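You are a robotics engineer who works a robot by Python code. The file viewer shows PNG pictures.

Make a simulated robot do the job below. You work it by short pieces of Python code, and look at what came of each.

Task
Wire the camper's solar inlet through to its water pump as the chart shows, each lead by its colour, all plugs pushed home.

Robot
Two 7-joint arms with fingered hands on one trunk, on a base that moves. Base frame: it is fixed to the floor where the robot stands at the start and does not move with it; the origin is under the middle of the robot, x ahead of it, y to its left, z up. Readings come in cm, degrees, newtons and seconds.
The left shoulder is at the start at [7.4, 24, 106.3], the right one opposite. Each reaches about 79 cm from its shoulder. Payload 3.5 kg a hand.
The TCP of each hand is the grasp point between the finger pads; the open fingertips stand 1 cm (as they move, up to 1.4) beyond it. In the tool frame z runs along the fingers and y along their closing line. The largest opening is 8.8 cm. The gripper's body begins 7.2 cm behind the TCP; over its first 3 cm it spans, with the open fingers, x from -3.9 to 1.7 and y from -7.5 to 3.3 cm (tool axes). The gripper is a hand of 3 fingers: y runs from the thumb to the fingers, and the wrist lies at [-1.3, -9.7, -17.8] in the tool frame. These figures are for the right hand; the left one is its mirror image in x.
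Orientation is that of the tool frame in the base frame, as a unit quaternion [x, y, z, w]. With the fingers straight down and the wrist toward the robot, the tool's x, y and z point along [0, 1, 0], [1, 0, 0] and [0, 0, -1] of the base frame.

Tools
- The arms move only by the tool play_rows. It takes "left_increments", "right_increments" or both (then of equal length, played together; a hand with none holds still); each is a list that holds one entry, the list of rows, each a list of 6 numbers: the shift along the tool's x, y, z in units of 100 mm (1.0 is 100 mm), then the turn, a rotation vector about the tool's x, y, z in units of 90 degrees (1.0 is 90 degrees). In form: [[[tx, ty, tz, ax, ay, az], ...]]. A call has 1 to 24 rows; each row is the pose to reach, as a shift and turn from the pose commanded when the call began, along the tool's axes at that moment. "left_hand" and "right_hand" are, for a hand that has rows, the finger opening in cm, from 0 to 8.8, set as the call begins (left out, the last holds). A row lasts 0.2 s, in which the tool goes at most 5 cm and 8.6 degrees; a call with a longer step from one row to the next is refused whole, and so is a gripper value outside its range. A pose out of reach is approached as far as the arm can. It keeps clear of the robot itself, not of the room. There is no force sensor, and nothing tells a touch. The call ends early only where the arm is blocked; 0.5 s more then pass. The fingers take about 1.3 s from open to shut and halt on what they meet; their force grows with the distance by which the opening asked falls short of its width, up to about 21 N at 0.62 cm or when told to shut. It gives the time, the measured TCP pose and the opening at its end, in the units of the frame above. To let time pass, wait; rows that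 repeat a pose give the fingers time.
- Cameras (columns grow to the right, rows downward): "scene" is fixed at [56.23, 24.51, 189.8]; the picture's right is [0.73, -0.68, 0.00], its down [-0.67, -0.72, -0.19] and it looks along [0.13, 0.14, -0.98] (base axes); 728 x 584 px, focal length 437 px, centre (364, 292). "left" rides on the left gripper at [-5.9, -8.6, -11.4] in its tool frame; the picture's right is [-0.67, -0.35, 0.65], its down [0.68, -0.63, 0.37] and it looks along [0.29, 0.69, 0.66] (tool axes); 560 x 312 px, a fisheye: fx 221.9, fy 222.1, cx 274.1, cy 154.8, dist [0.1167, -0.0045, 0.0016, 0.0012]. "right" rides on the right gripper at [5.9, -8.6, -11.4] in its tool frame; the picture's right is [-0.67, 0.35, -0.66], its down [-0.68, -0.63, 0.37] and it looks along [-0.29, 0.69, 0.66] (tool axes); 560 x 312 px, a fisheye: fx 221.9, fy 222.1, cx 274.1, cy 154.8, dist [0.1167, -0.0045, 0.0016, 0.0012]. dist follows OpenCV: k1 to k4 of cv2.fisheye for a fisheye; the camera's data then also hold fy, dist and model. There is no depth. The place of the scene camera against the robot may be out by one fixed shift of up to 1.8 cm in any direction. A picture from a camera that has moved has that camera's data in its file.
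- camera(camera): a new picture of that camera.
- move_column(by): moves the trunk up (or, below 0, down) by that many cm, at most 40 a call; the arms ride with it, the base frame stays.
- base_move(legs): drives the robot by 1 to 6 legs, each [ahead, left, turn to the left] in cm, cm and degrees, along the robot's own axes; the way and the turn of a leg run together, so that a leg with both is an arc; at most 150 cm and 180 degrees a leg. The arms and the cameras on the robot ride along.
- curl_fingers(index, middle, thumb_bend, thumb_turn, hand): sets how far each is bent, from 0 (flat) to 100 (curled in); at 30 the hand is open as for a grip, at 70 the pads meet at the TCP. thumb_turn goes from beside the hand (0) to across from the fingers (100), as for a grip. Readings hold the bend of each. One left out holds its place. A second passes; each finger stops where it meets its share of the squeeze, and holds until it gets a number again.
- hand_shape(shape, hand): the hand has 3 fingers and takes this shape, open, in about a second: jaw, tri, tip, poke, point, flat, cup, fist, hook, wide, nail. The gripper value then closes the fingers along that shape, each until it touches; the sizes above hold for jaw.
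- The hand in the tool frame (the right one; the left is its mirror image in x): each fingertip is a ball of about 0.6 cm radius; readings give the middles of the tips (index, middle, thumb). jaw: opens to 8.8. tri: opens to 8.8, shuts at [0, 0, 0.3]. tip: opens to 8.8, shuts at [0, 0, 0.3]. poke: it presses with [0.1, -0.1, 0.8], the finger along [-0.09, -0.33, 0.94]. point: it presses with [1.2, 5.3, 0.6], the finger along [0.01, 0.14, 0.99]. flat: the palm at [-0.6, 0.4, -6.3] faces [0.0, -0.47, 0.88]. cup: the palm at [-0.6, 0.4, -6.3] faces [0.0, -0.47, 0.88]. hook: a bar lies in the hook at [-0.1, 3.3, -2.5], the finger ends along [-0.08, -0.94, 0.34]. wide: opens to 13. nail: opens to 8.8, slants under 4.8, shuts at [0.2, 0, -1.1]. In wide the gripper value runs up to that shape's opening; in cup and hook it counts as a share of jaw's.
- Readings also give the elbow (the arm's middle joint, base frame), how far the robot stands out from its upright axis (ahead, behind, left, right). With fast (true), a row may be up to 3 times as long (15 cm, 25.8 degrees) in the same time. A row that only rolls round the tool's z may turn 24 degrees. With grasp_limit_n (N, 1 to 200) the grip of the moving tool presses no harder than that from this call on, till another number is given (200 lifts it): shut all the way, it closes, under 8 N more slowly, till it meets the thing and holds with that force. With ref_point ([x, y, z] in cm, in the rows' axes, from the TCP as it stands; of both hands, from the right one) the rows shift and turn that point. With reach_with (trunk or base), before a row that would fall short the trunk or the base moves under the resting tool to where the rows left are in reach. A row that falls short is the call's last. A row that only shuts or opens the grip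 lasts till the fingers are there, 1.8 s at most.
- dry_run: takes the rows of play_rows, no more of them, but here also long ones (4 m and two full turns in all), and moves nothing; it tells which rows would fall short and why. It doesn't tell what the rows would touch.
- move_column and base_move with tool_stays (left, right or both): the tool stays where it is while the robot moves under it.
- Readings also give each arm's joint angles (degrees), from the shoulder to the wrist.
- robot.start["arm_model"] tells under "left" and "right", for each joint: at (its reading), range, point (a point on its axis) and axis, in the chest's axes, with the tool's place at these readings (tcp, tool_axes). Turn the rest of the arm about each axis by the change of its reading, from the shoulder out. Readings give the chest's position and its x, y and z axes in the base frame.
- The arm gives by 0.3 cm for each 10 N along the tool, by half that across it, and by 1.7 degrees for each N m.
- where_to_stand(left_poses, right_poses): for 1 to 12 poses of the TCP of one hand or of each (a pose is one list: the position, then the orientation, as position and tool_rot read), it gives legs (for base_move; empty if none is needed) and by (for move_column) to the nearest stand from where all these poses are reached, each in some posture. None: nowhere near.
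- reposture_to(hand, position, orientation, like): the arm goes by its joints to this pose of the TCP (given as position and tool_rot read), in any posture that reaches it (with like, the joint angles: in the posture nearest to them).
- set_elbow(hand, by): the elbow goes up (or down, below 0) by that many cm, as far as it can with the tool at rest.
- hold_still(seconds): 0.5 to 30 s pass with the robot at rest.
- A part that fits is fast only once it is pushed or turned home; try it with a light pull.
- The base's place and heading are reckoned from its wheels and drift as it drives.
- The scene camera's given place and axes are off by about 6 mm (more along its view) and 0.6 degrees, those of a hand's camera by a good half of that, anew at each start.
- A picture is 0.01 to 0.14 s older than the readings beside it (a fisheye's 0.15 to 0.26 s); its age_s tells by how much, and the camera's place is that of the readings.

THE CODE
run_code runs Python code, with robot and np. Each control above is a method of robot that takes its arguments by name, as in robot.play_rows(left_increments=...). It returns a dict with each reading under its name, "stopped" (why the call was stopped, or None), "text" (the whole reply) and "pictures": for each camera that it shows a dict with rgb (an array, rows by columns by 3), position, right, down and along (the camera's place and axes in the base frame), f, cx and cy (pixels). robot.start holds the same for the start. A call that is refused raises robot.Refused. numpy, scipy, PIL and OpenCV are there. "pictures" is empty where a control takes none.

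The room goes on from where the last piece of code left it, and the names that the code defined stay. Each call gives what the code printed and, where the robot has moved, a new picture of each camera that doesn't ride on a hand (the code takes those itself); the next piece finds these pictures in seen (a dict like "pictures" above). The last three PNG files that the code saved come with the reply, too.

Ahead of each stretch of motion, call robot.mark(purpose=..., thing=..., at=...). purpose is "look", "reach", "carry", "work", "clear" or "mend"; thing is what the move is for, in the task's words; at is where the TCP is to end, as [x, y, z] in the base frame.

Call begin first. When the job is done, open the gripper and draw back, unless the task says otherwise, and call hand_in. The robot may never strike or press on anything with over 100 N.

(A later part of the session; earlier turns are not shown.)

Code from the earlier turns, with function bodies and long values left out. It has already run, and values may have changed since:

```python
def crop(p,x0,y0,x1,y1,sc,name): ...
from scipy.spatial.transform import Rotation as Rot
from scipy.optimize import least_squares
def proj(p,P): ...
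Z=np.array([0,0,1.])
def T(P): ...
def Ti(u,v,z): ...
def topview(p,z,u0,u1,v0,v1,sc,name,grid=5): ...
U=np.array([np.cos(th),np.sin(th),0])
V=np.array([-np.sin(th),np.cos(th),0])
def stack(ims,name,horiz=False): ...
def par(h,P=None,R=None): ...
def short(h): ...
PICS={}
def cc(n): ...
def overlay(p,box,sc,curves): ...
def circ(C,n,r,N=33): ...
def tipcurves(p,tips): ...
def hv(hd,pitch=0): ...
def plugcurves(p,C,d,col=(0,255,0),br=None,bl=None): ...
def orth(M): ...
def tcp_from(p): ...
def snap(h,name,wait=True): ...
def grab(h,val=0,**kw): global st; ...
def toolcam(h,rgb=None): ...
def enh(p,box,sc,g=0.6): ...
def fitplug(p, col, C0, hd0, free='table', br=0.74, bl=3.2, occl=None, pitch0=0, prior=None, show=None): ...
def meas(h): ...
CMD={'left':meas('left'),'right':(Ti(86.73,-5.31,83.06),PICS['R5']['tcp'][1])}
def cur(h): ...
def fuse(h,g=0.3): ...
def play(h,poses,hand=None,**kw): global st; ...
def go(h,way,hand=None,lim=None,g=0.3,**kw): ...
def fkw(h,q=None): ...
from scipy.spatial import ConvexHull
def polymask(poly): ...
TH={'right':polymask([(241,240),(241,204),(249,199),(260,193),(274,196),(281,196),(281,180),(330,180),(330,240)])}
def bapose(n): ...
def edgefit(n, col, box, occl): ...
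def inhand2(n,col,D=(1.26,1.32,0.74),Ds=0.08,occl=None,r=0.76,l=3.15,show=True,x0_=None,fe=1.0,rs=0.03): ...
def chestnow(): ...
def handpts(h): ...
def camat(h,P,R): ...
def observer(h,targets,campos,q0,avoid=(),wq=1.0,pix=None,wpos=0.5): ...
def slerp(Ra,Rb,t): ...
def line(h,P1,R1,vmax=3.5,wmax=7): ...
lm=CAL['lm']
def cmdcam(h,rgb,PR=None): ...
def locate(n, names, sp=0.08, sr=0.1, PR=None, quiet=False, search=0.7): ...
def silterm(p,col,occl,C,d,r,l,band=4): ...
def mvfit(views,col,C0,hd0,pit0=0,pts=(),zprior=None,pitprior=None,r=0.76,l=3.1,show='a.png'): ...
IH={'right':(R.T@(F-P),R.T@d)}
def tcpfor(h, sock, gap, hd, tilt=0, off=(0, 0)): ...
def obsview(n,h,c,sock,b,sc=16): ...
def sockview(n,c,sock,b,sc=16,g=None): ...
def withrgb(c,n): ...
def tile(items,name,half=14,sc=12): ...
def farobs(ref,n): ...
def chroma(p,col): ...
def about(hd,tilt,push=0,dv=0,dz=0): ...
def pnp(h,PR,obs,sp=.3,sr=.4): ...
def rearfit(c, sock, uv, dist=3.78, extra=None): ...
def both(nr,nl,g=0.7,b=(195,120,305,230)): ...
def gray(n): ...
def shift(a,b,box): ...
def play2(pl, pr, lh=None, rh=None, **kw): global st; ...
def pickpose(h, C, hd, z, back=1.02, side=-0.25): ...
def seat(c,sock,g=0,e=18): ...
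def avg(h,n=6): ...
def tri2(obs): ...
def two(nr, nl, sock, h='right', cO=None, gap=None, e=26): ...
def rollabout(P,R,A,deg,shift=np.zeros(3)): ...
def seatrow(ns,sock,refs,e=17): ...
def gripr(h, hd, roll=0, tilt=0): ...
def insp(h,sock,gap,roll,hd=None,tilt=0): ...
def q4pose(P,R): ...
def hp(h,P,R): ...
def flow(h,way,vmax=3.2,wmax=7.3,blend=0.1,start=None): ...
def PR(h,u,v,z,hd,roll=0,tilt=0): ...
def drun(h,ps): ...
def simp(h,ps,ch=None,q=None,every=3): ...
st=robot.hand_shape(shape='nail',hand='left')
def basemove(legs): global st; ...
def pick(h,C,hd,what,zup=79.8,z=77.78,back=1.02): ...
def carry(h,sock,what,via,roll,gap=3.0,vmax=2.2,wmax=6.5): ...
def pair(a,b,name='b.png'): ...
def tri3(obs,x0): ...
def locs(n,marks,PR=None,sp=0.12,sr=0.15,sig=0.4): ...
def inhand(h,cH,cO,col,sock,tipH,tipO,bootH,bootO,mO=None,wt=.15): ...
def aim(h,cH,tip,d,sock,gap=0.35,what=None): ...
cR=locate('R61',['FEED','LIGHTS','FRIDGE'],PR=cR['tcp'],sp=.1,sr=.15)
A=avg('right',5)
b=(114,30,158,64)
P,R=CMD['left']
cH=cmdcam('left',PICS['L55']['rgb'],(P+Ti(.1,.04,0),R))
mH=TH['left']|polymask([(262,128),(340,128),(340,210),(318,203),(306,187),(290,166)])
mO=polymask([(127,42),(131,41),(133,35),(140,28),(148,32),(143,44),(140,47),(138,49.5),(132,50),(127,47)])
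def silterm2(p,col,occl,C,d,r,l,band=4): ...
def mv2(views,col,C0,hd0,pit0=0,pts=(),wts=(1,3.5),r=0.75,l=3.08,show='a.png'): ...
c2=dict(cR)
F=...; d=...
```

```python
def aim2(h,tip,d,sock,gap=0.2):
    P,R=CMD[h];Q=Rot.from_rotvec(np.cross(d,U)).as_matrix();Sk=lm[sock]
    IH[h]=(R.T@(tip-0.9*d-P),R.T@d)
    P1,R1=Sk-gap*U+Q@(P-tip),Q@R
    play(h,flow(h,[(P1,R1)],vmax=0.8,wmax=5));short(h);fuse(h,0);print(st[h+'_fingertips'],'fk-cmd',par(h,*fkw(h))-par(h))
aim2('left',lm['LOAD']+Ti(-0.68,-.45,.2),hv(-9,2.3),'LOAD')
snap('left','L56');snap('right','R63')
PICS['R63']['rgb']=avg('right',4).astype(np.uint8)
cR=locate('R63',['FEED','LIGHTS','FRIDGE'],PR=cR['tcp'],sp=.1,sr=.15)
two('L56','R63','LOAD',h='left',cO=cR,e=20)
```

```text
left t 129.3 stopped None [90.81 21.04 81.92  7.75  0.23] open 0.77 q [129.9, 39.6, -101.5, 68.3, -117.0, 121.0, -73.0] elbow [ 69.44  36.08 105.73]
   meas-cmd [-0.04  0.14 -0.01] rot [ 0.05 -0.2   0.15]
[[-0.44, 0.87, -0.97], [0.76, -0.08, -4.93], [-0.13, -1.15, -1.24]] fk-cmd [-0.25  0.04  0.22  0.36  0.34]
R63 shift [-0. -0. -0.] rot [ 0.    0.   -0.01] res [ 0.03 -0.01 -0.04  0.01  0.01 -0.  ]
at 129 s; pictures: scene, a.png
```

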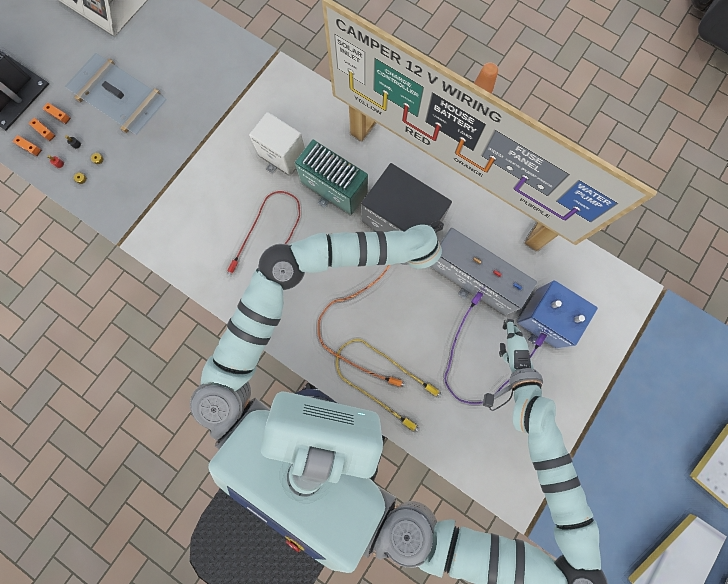

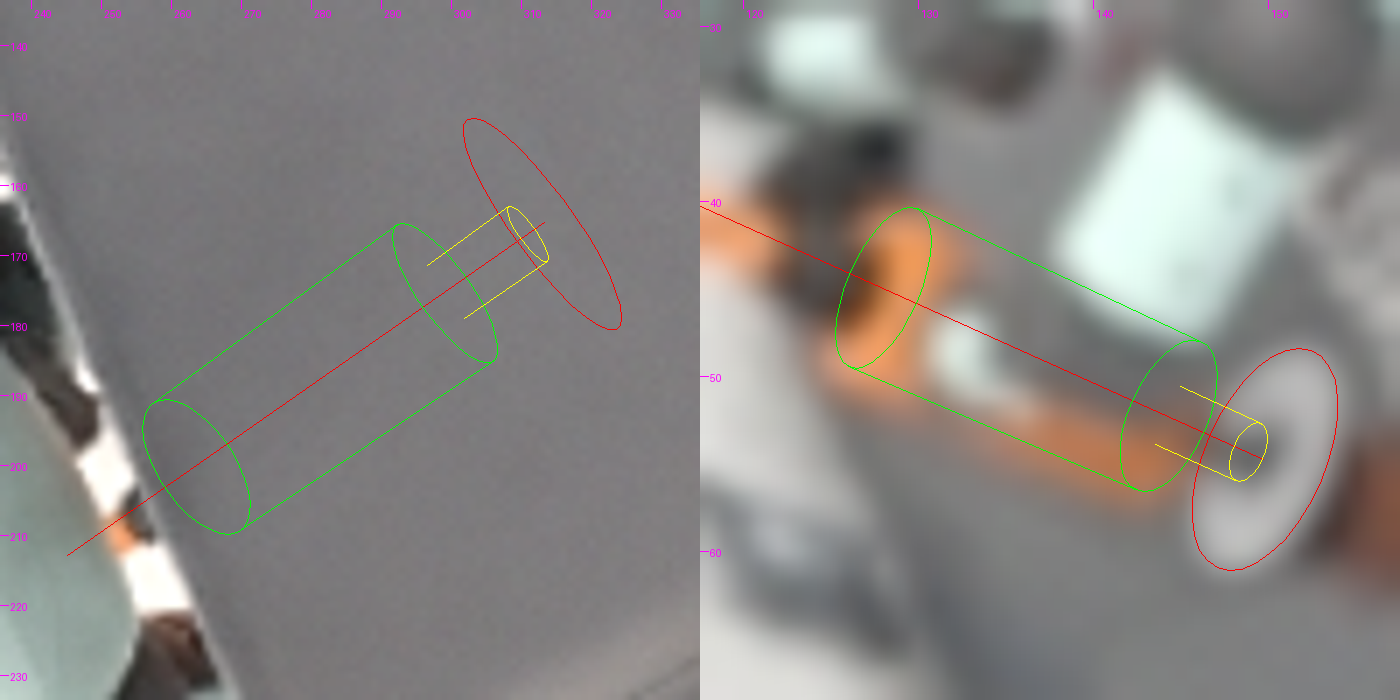

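```python
P,R=CMD['left']
robot.mark(purpose='work',thing='orange plug into LOAD of the house battery',at=list(map(float,P+1.6*U)))
def push(h,steps,off=np.zeros(3)):
    P,R=CMD[h];play(h,[(P+off+k*U,R) for k in steps]);short(h);print(st[h+'_fingertips'],'fk-cmd',par(h,*fkw(h))-par(h));fuse(h,0)
def obs(h,name,refs,c=None):
    snap(h,name);PICS[name]['rgb']=avg(h,4).astype(np.uint8);return locate(name,refs,PR=c['tcp'] if c else None,sp=.12,sr=.15)
push('left',(0.15,0.4,0.65,0.9,1.1),0.08*Z)
snap('left','L57');cR=obs('right','R64',['FEED','LIGHTS','FRIDGE'],cR)
two('L57','R64','LOAD',h='left',cO=cR,e=20,gap=0)
```

```text
left t 130.5 stopped None [91.91 21.04 82.    7.75  0.23] open 0.72 q [129.7, 38.0, -102.2, 64.5, -116.8, 120.9, -75.4] elbow [ 69.37  35.71 105.68]
[[-0.44, 0.87, -0.97], [0.76, -0.08, -4.93], [0.11, -1.12, -1.2]] fk-cmd [-0.66 -0.    0.19  0.24  0.37]
   meas-cmd [-0.28  0.21  0.06] rot [ 0.01 -0.21  0.13]
R64 shift [-0.08  0.02  0.07] rot [0.03 0.01 0.05] res [ 0.01 -0.01 -0.04 -0.02  0.02  0.02]
at 130 s; pictures: scene, a.png
```

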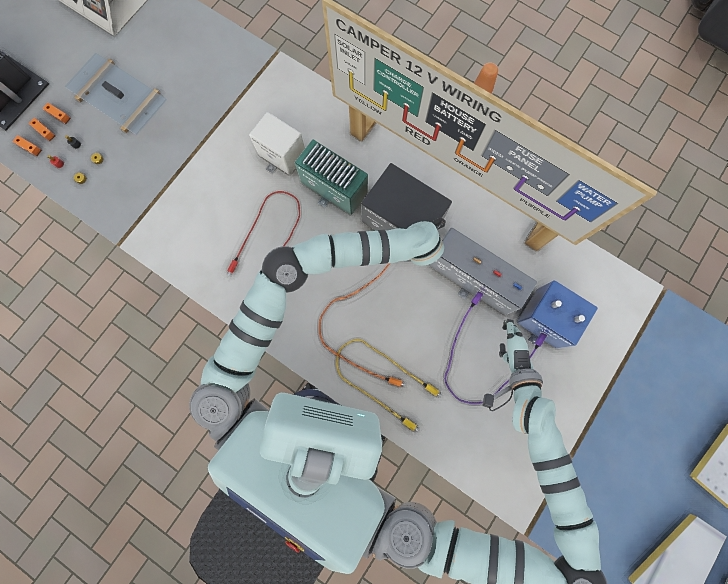

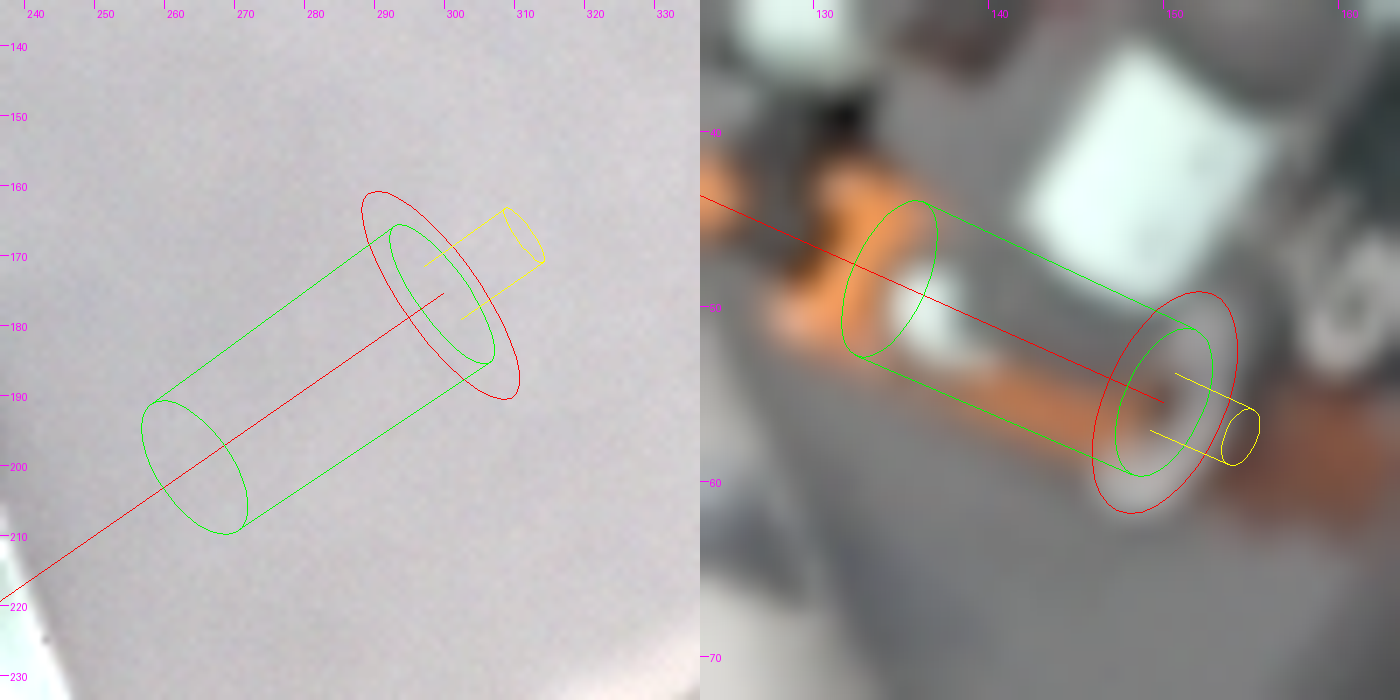

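```python
def pinch(h,P,R,tips=None):
    t=np.array(tips or st[h+'_fingertips']);return P+R@((t[0]+t[2])/2),R@(t[0]-t[2])
Sk=lm['LOAD']
for n in('L53','L55','L56','L57'):
    m,l=pinch('left',*PICS[n]['tcp'],PICS[n]['tips']);print(n,T(m-Sk),T(l),'yaw',np.degrees(np.arctan2(-(l@U),l@V)).round(1))
Ms=[meas('left') for i in range(3)];print([T(m[0]) for m in Ms])
for n,s_ in(('R46','POWER'),('R48','POWER'),('R53','PUMP'),('R54','PUMP'),('R55','PUMP'),('R56','PUMP'),('R57','PUMP')):
    m,l=pinch('right',*PICS[n]['tcp'],PICS[n]['tips']);print(n,T(m-lm[s_]),T(l))
mO=polymask([(134,48),(137,46),(138,40),(147,33),(158,38),(152,50),(150,54),(144,53.5),(138,54),(134,52)])
F,d=mv2([(cR,mO)],'orange',Sk+Ti(-2.1,0,0),-3,0,wts=(3,),pts=[(cR,0.6,proj(cR,Sk),.3),(cR,-4.1,(125.6,44.2),.3)])
print('tip-socket',T(F+d*.9-Sk))
b=(118,32,166,68);overlay(enh(cR,b,1,.8),b,22,[(np.array([Sk-6*U,Sk]),(255,0,0))]).save('b.png')
```

```text
L53 [-5.98  0.28 -0.13] [-0.19  2.06 -0.67] yaw 5.2
L55 [-3.53  0.15  0.07] [ 0.38  1.87 -0.78] yaw -11.4
L56 [-3.26  0.22 -0.09] [ 0.05  1.91 -0.78] yaw -1.6
L57 [-2.43  0.24  0.1 ] [ 0.29  1.92 -0.73] yaw -8.7
[array([91.63, 21.25, 82.06]), array([91.63, 21.25, 82.06]), array([91.63, 21.25, 82.06])]
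R46 [-4.28  0.09  0.03] [ 0.13 -1.33 -0.12]
R48 [-3.67 -0.08  0.22] [ 0.49 -1.37 -0.14]
R53 [-3.69 -0.27  0.01] [ 0.1  -2.08 -0.09]
R54 [-3.43 -0.23 -0.21] [ 0.1  -1.98 -0.61]
R55 [-2.41 -0.05 -0.2 ] [ 0.1  -1.98 -0.62]
R56 [-2.03  0.04 -0.04] [ 0.2  -2.04 -0.74]
R57 [-2.11 -0.16 -0.05] [ 0.18 -1.93 -0.79]
C [93.72 24.05 82.04] hd,pitch [-11.32   4.13] dil [1.1]
tip-socket [ 1.8   2.41 -0.85]
at 130 s; pictures: a.png, b.png
```

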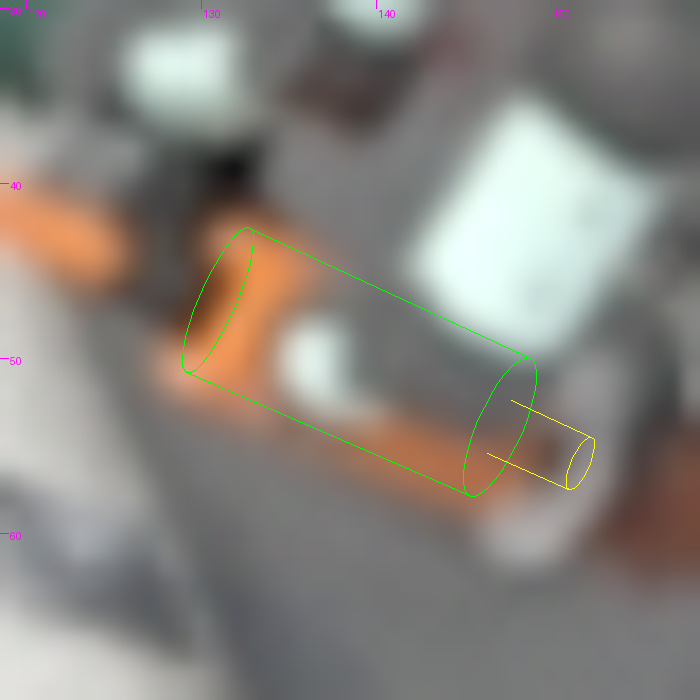

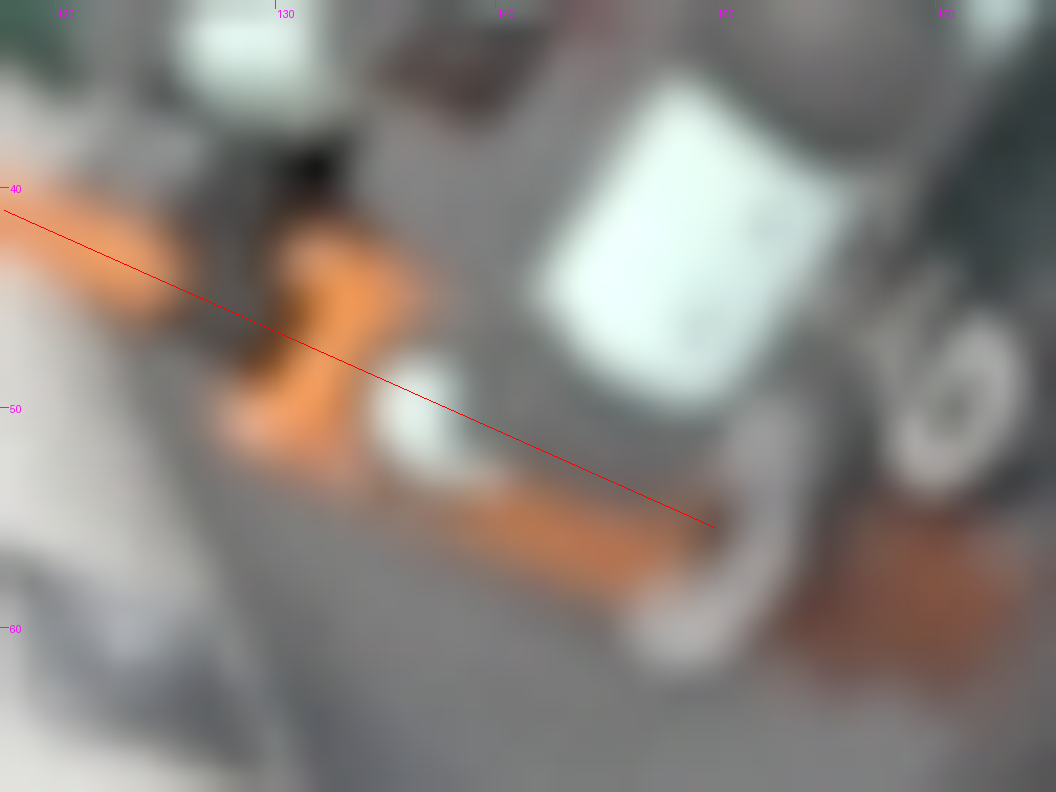

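```python
P,R=CMD['left']
play('left',[(P-0.12*V-0.1*U,R),(P-0.25*V-0.1*U,R),(P-0.3*V+0.1*U,R),(P-0.3*V+0.25*U,R)]);short('left');print(st['left_fingertips'],'fk-cmd',par('left',*fkw('left'))-par('left'));fuse('left',0)
snap('left','L58');cR=obs('right','R65',['FEED','LIGHTS','FRIDGE'],cR)
m,l=pinch('left',*PICS['L58']['tcp']);print(T(m-Sk),T(l))
seatrow(['R63','R64','R65'],'LOAD',['FEED','LIGHTS','FRIDGE'],e=20)
```

```text
left t 131.6 stopped None [92.16 20.74 82.    7.75  0.23] open 0.79 q [129.8, 36.9, -102.4, 62.6, -116.7, 121.1, -76.3] elbow [ 69.63  35.18 105.6 ]
[[-0.36, 0.9, -0.97], [0.76, -0.08, -4.93], [-0.16, -1.19, -1.2]] fk-cmd [-0.55 -0.03  0.33  0.25  0.47]
   meas-cmd [-0.29  0.11  0.08] rot [ 0.02 -0.27  0.2 ]
R65 shift [-0.02  0.01  0.02] rot [-0.   -0.    0.01] res [ 0.01  0.02 -0.03 -0.03  0.01  0.01]
[-2.2  -0.04  0.07] [-0.07  1.97 -0.76]
at 132 s; pictures: scene, a.png
```

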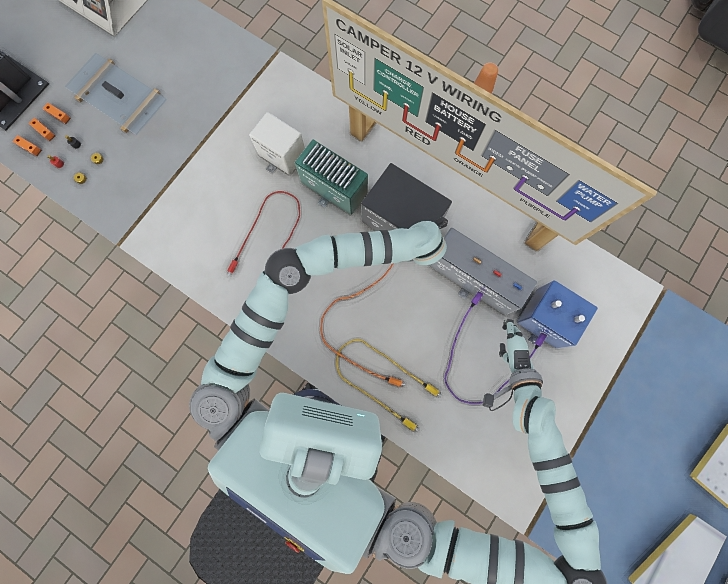

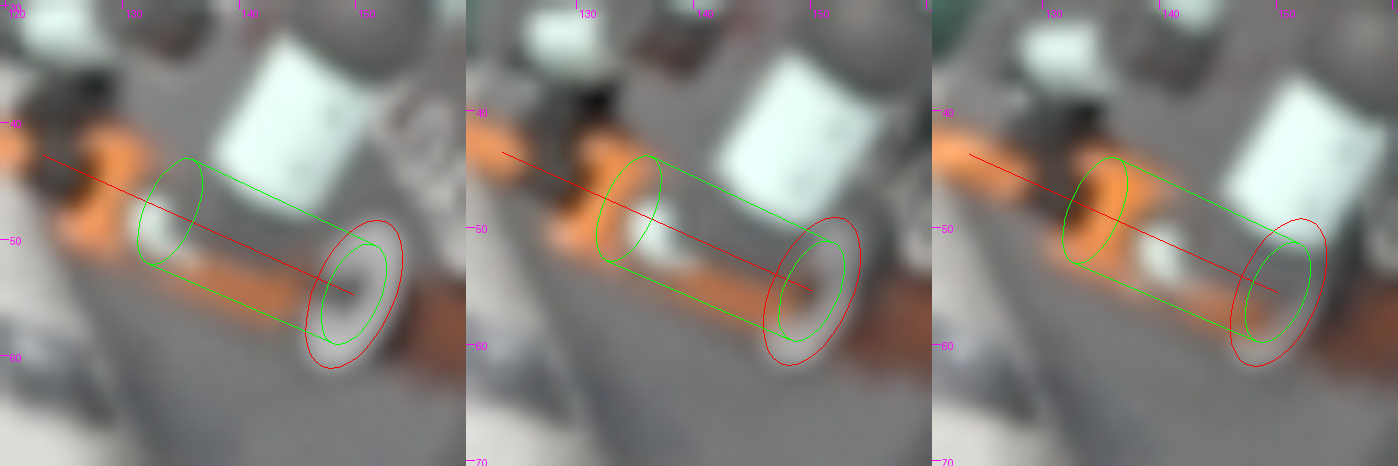

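```python
push('left',(0.15,0.3))
cR=obs('right','R66',['FEED','LIGHTS','FRIDGE'],cR)
P,R=CMD['left'];robot.mark(purpose='work',thing='light pull on the orange plug in LOAD',at=list(map(float,P-0.85*U)))
push('left',(-0.35,-0.7,-0.85))
cR=obs('right','R67',['FEED','LIGHTS','FRIDGE'],cR);snap('left','L59')
seatrow(['R65','R66','R67'],'LOAD',['FEED','LIGHTS','FRIDGE'],e=16)
topview(seen['scene'],78.6,50,100,-25,50,16,'b.png')
```

```text
left t 132.2 stopped None [92.46 20.74 82.    7.75  0.23] open 0.79 q [129.7, 36.5, -102.5, 61.6, -116.6, 121.1, -76.9] elbow [ 69.45  34.59 105.69]
[[-0.36, 0.9, -0.97], [0.76, -0.08, -4.93], [-0.16, -1.19, -1.2]] fk-cmd [-0.72 -0.01  0.39  0.27  0.44]
   meas-cmd [-0.45  0.18  0.09] rot [-0.15 -0.35  0.17]
R66 shift [-0.01 -0.    0.  ] rot [-0.  0. -0.] res [ 0.02  0.01 -0.02 -0.02  0.01  0.01]
left t 133.0 stopped None [91.61 20.74 82.    7.75  0.23] open 0.83 q [130.1, 37.7, -102.2, 64.3, -116.7, 121.0, -75.4] elbow [ 69.29  35.3  105.84]
[[-0.36, 0.9, -0.97], [0.76, -0.08, -4.93], [-0.29, -1.24, -1.2]] fk-cmd [-0.09 -0.01  0.46  0.1   0.49]
   meas-cmd [0.31 0.09 0.09] rot [-0.01 -0.35 -0.04]
R67 shift [ 0.12 -0.02 -0.11] rot [-0.05 -0.01 -0.09] res [ 0.04  0.03 -0.01  0.03 -0.02 -0.03]
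at 133 s; pictures: scene, a.png, b.png
```

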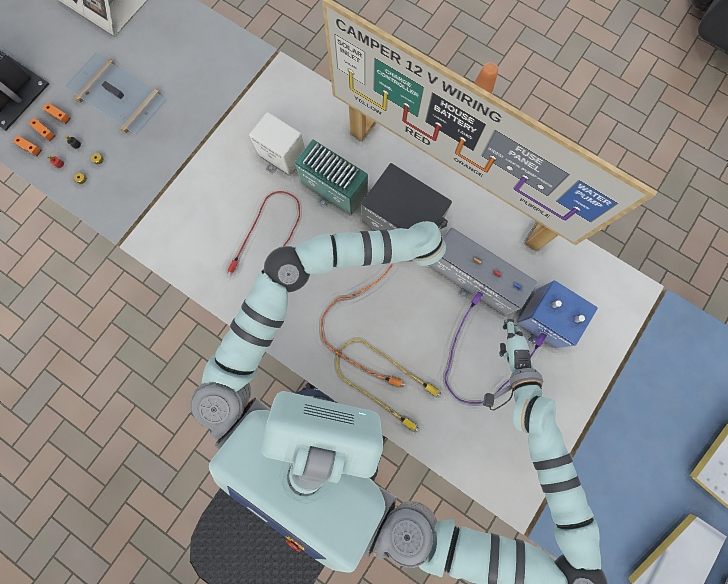

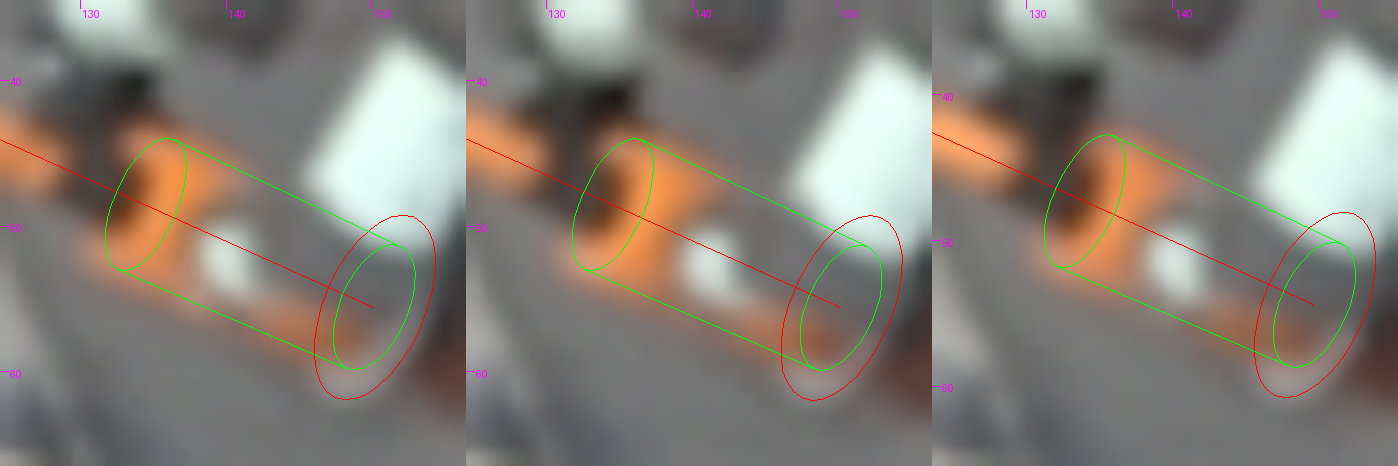

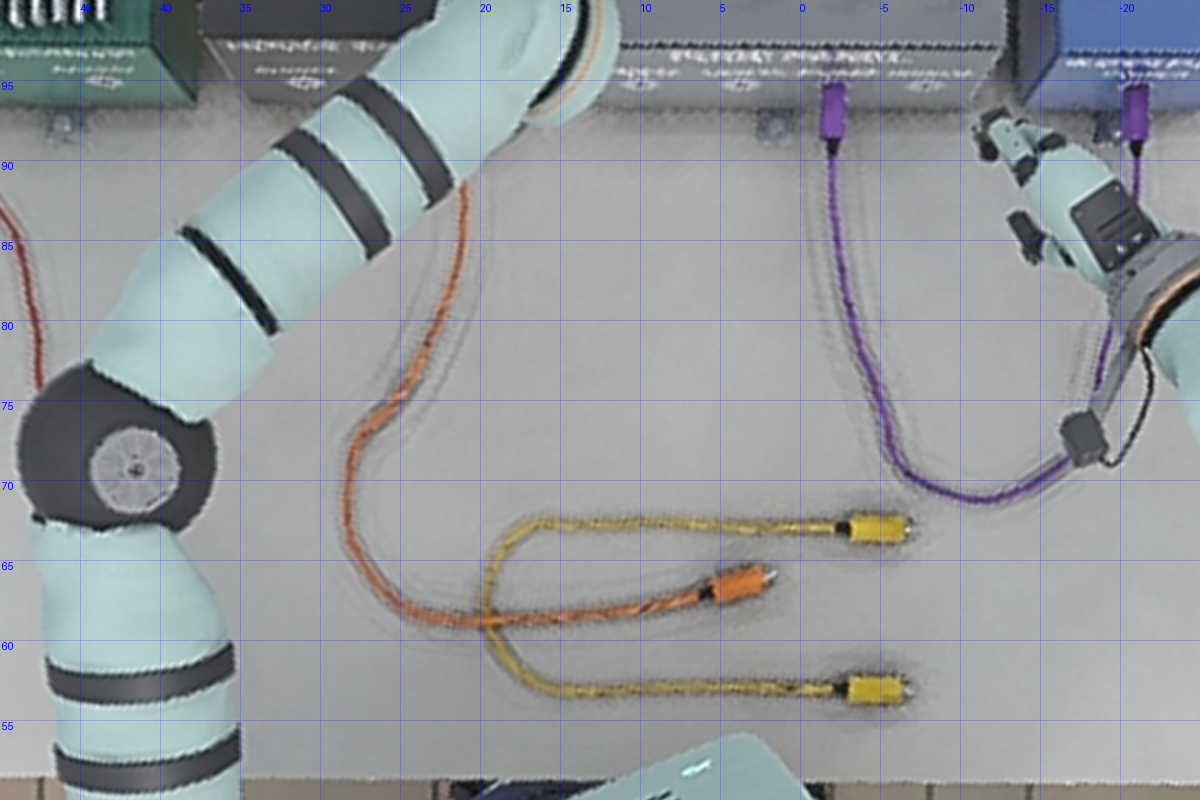

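```python
def leave(h,way,hand=3.2,vmax=3.0,other=None,oh=None):
    P,R=CMD[h]
    ps=[(P,R)]*2+flow(h,[(P+0.8*Z-0.2*U,R),(P+4.0*Z-2.5*U,R)]+list(way),vmax=vmax,blend=0.06)
    return ps
def playn(h,ps,hand=None,**kw):
    k=int(np.ceil(len(ps)/24))
    for i,ix in enumerate(np.array_split(np.arange(len(ps)),k)):
        play(h,[ps[j] for j in ix],hand if i==0 else None,**(kw if i==0 else {}))
        if st['stopped']: print(st['text']);break
    short(h)
w=pickpose('left',(64.5,3.9),-73,82.0,back=1.15)
ps=leave('left',[PR('left',72,10,86,-55,3),PR('left',w[0],w[1],w[2],-73)])
drun('left',ps);simp('left',ps,every=4)
```

```text
left 18 every row is in reach
   0 [91.6 20.7 82. ] [ 131.   37. -105.   64. -114.  119.  -75.] e 0.0 minz 80.2 maxu(z<93) 93.4 elbow [ 70.  35. 106.]
   4 [88.1 20.1 86. ] [ 137.   42. -105.   75. -112.  121.  -74.] e 0.0 minz 84.2 maxu(z<93) 90.0 elbow [ 68.  36. 110.]
   8 [80.7 15.5 86. ] [ 141.   43. -100.   98. -118.  117.  -74.] e 0.0 minz 84.5 maxu(z<93) 82.8 elbow [ 67.  36. 112.]
   12 [73.3 10.8 86. ] [ 144.   39.  -95.  114. -123.  115.  -79.] e 0.0 minz 84.8 maxu(z<93) 77.3 elbow [ 66.  34. 113.]
   16 [65.3  5.6 82.5] [ 145.   27.  -91.  124. -128.  112.  -72.] e 0.0 minz 81.4 maxu(z<93) 70.0 elbow [ 66.  27. 113.]
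   17 [64.4  5.1 82. ] [ 146.   25.  -91.  125. -128.  111.  -71.] e 0.0 minz 81.0 maxu(z<93) 69.2 elbow [ 66.  27. 112.]
at 133 s; pictures: scene
```

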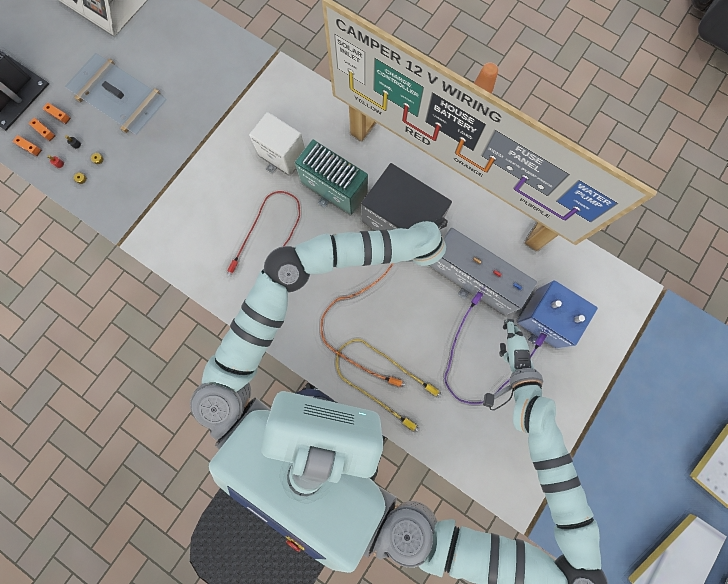

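```python
robot.mark(purpose='reach',thing='near plug of the orange lead',at=list(map(float,Ti(*w[:3]))))
playn('left',ps,2.9);fuse('left',0.3)
snap('left','L60');cR=obs('right','R68',['LOAD','FEED','LIGHTS','FRIDGE'][1:],cR);pair('L60','R68')
cL=locate('L60',['FEED','LIGHTS'],PR=CMD['left'],sp=.12,sr=.15)
stack([seat(cR,'LOAD'),seat(cL,'LOAD')],'a.png',True)
r=fitplug(cL,'orange',Ti(64.5,3.9,79),-73,br=.76,bl=3.1,show='c.png');print(r)
r=fitplug(cmdcam('left',PICS['L60']['rgb']),'orange',Ti(64.5,3.9,79),-73,br=.76,bl=3.1);print(r)
```

```text
left t 137.8 stopped None [ 64.4    5.07  82.   -73.     0.  ] open 2.98 q [145.6, 24.5, -90.0, 124.4, -128.7, 112.4, -71.3] elbow [ 65.7   26.46 112.54]
   meas-cmd [-0.13 -0.09  0.01] rot [-0.08 -0.17  0.18]
R68 shift [-0.05  0.    0.05] rot [0.02 0.   0.03] res [ 0.02 -0.02 -0.04 -0.    0.03  0.01]
L60 shift [0.06 0.37 0.32] rot [ 0.   -0.19  0.21] res [ 0.03  0.02 -0.1  -0.02]
(array([64.25,  4.14, 79.  ]), np.float64(-74.54176861179154), np.float64(0.7922406698066096), np.float64(3.077815606704017))
(array([64.04,  3.62, 79.  ]), np.float64(-74.79573916289885), np.float64(0.7764848611110989), np.float64(3.014845187996247))
at 138 s; pictures: scene, b.png, a.png, c.png
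```

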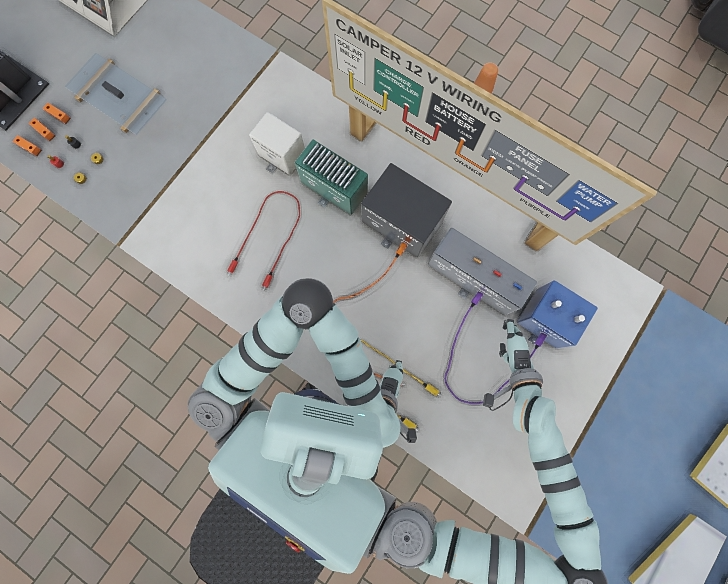

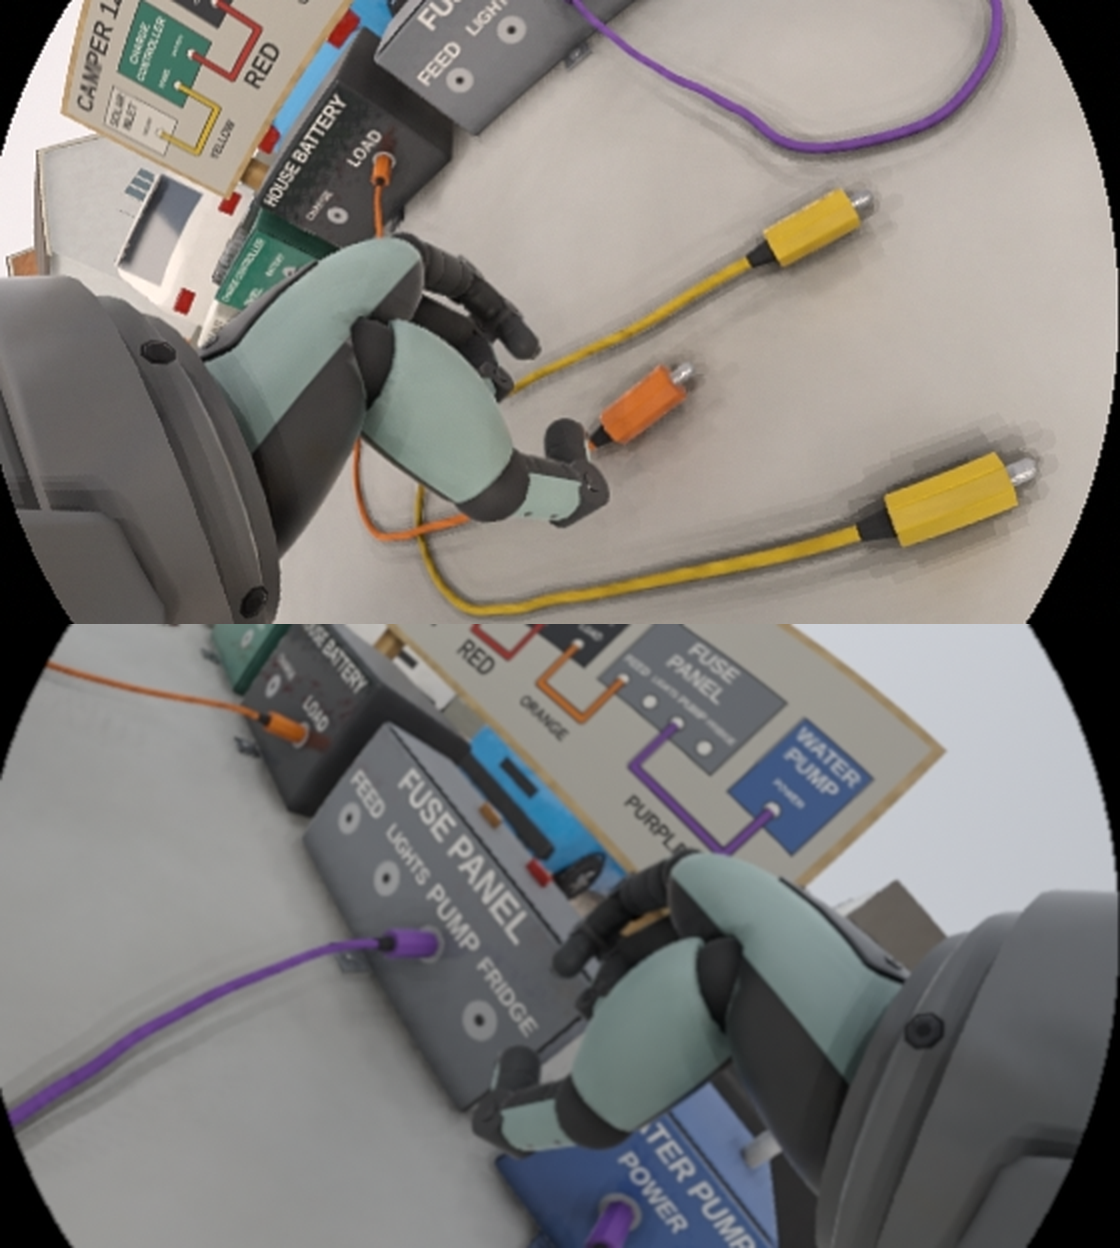

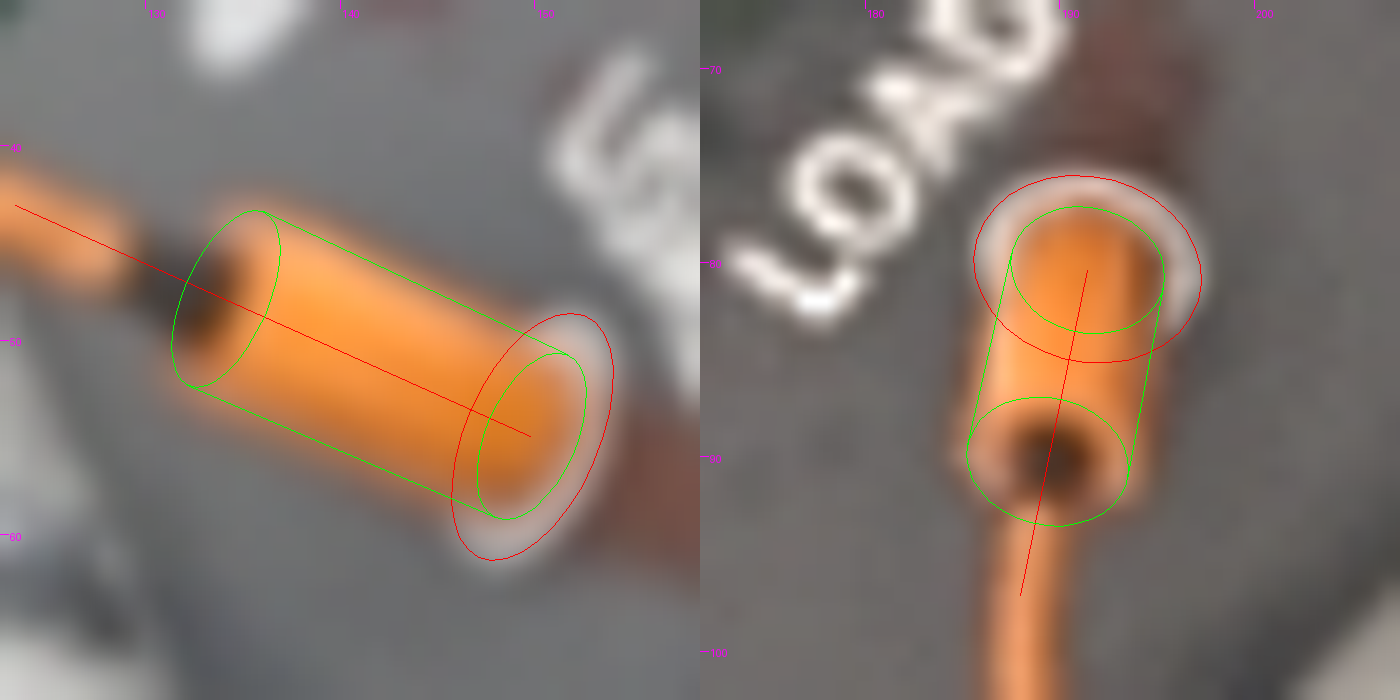

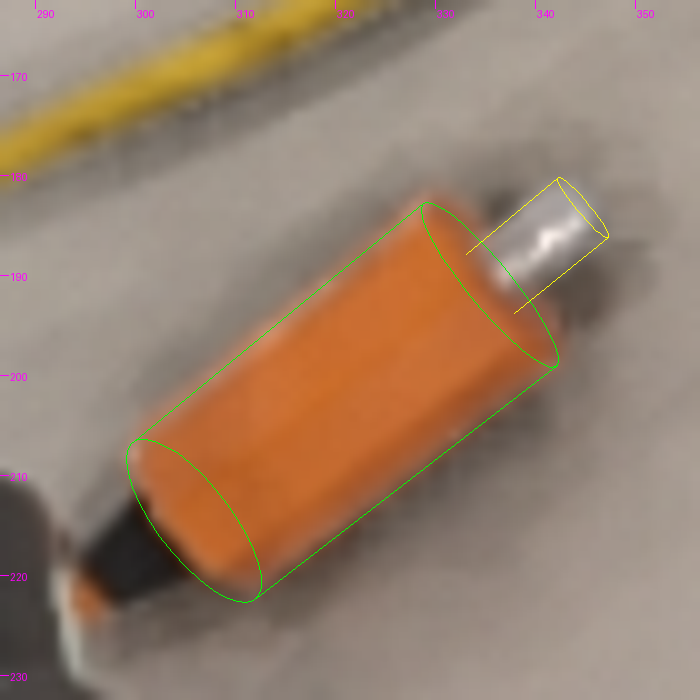

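```python
for PR_ in (CMD['left'],PICS['L60']['tcp']):
    cL=locate('L60',['CHARGE','FEED','LIGHTS'],PR=PR_,sp=.12,sr=.3)
    for col,C,hd in(('orange',(64.3,3.9),-74),('yellow',(68.01,-4.67),-90),('yellow',(58.02,-4.52),-90)):
        print(col,fitplug(cL,col,Ti(*C,79),hd,br=.76,bl=3.1))
c51=locate('L51',['LOAD','FEED','LIGHTS'],sp=.12,sr=.3)
print(fitplug(c51,'yellow',Ti(68.01,-4.67,79),-90,br=.76,bl=3.1))
print(par('left',*fkw('left'))-par('left'))
```

```text
L60 shift [0.05 0.18 0.15] rot [ 0.09 -0.53  0.56] res [-0.01 -0.01  0.05 -0.03 -0.09  0.03]
orange (array([64.2 ,  3.87, 79.  ]), np.float64(-74.17022478919847), np.float64(0.7820928360735242), np.float64(3.0456761447371234))
yellow (array([67.63, -4.54, 79.  ]), np.float64(-90.75396071035769), np.float64(0.7790477883430749), np.float64(3.213910468418852))
yellow (array([57.84, -4.39, 79.  ]), np.float64(-90.90790026580665), np.float64(0.795378798956619), np.float64(3.1920878503635106))
L60 shift [0.09 0.3  0.09] rot [ 0.08 -0.29  0.45] res [ 0.01 -0.04  0.05 -0.02 -0.1   0.05]
orange (array([64.21,  3.89, 79.  ]), np.float64(-74.1363058787257), np.float64(0.7857874665245351), np.float64(3.056744293429836))
yellow (array([67.66, -4.55, 79.  ]), np.float64(-90.73379557771516), np.float64(0.782214928552995), np.float64(3.2268917604666654))
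yellow (array([57.82, -4.41, 79.  ]), np.float64(-90.89252509080407), np.float64(0.7993650921145579), np.float64(3.209366069869285))
L51 shift [ 0.03  0.02 -0.15] rot [ 0.03  0.34 -0.1 ] res [-0.01 -0.03  0.07 -0.02 -0.04  0.05]
(array([67.9 , -4.65, 79.  ]), np.float64(-90.94868959104991), np.float64(0.8118905797484183), np.float64(3.0963226450323167))
[-0.28 -0.18  0.26  0.24  0.06]
at 138 s; pictures: none, as the robot has not moved
```

```python
def adopt(h,c,g=0.7):
    P,R=CMD[h];Pc,Rc=c['tcp'];CMD[h]=(P+g*(Pc-P),slerp(R,Rc,g))
adopt('left',cL,0.8)
r=fitplug(cmdcam('left',PICS['L60']['rgb']),'orange',Ti(64.2,3.9,79),-74,br=.76,bl=3.1);print(r)
pick('left',r[0][:2],r[1],'near plug of the orange lead',z=77.76,back=1.15)
snap('left','L61')
crop(PICS['L61'],220,110,380,250,5,'a.png')
```

```text
(array([64.17,  3.83, 79.  ]), np.float64(-74.26802274754003), np.float64(0.7838884323620403), np.float64(3.048367669948889))
   meas-cmd [ 0.2  -0.29 -0.14] rot [-0.09  0.3  -0.15]
left t 140.8 stopped None [ 64.1    5.01  77.76 -74.27  -0.  ] open 0.96 q [141.3, 20.7, -94.4, 124.8, -133.7, 109.4, -66.7] elbow [ 66.93  25.25 109.95]
[[-0.34, 0.89, -1.04], [0.75, -0.3, -4.47], [-0.18, -1.29, -1.17]]
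at 141 s; pictures: scene, a.png
```

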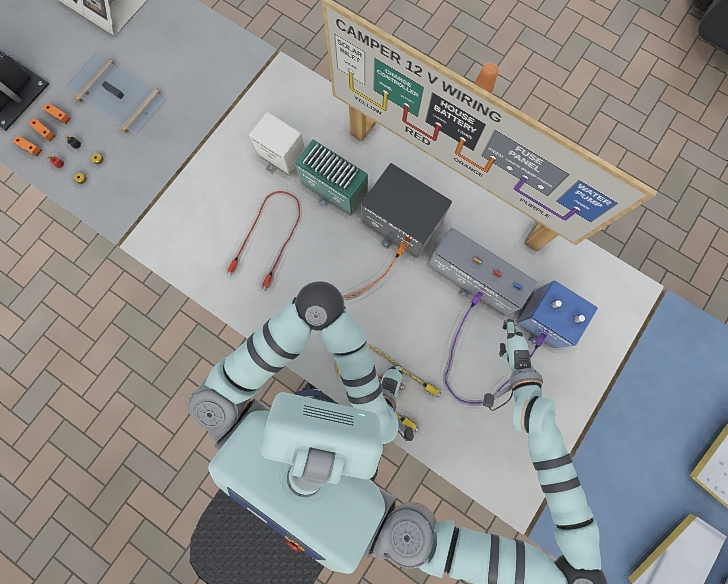

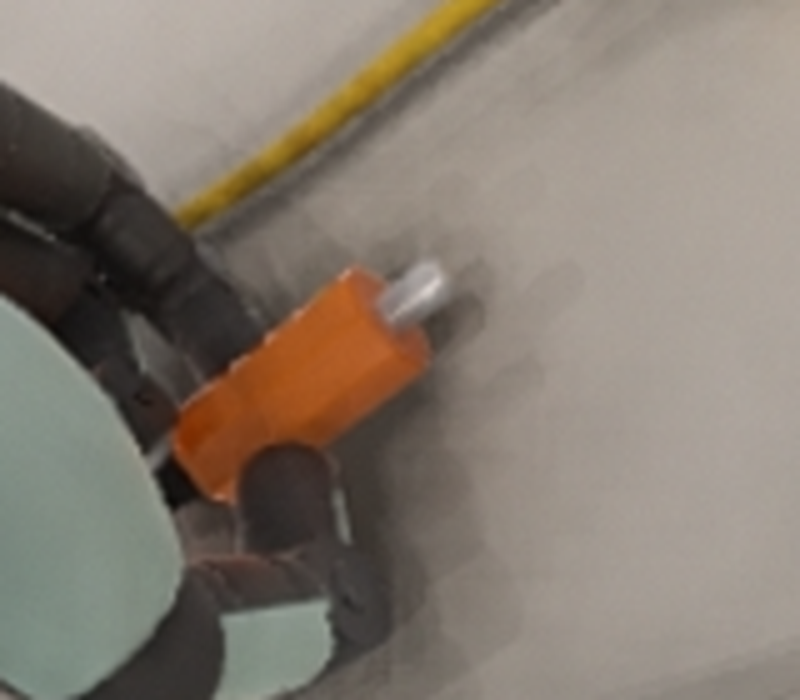

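```python
IH['left']=(np.array([-2.32,-0.42,-1.08]),np.array([-1,-0.08,0.0]))
via=[PR('left',66.5,5.8,82.6,-62,3)]
simp('left',flow('left',via+[insp('left','FEED',3,25),insp('left','FEED',-1.9,25)]),every=4)
carry('left','FEED','orange plug to FEED of the fuse panel',via,25)
snap('left','L62');cR=obs('right','R69',['FEED','LIGHTS','FRIDGE'],cR);pair('L62','R69')
```

```text
0 [64.6  5.2 78.8] [ 143.   23.  -95.  124. -130.  108.  -66.] e 0.0 minz 77.8 maxu(z<93) 69.4 elbow [ 67.  26. 111.]
   4 [71.7  6.8 82.5] [ 141.   31.  -94.  110. -120.  111.  -68.] e 0.0 minz 81.0 maxu(z<93) 75.9 elbow [ 68.  30. 111.]
   8 [80.3  8.4 82.2] [ 135.   34.  -96.   90. -113.  111.  -66.] e 0.0 minz 80.3 maxu(z<93) 83.6 elbow [ 69.  32. 108.]
   12 [89.4  9.9 82. ] [ 131.   28.  -99.   59. -106.  114.  -71.] e 0.0 minz 79.8 maxu(z<93) 91.4 elbow [ 70.  30. 105.]
   14 [92.9  9.9 82. ] [ 129.   20. -102.   40. -106.  117.  -83.] e 0.0 minz 79.7 maxu(z<93) 94.9 elbow [ 70.  26. 103.]
left t 145.2 stopped None [88.04  9.92 81.99  4.16 -1.94] open 0.81 q [127.1, 29.4, -90.6, 63.4, -114.1, 118.8, -68.4] elbow [ 70.21  31.43 103.78]
   meas-cmd [ 0.24 -0.34 -0.34] rot [-0.12  0.37 -0.45]
[[-0.34, 0.89, -1.04], [0.66, -0.17, -4.92], [-0.21, -1.19, -1.2]]
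R69 shift [ 0.01 -0.01 -0.01] rot [-0.   -0.   -0.01] res [ 0.01 -0.01 -0.02  0.02  0.   -0.01]
at 145 s; pictures: scene, b.png
```

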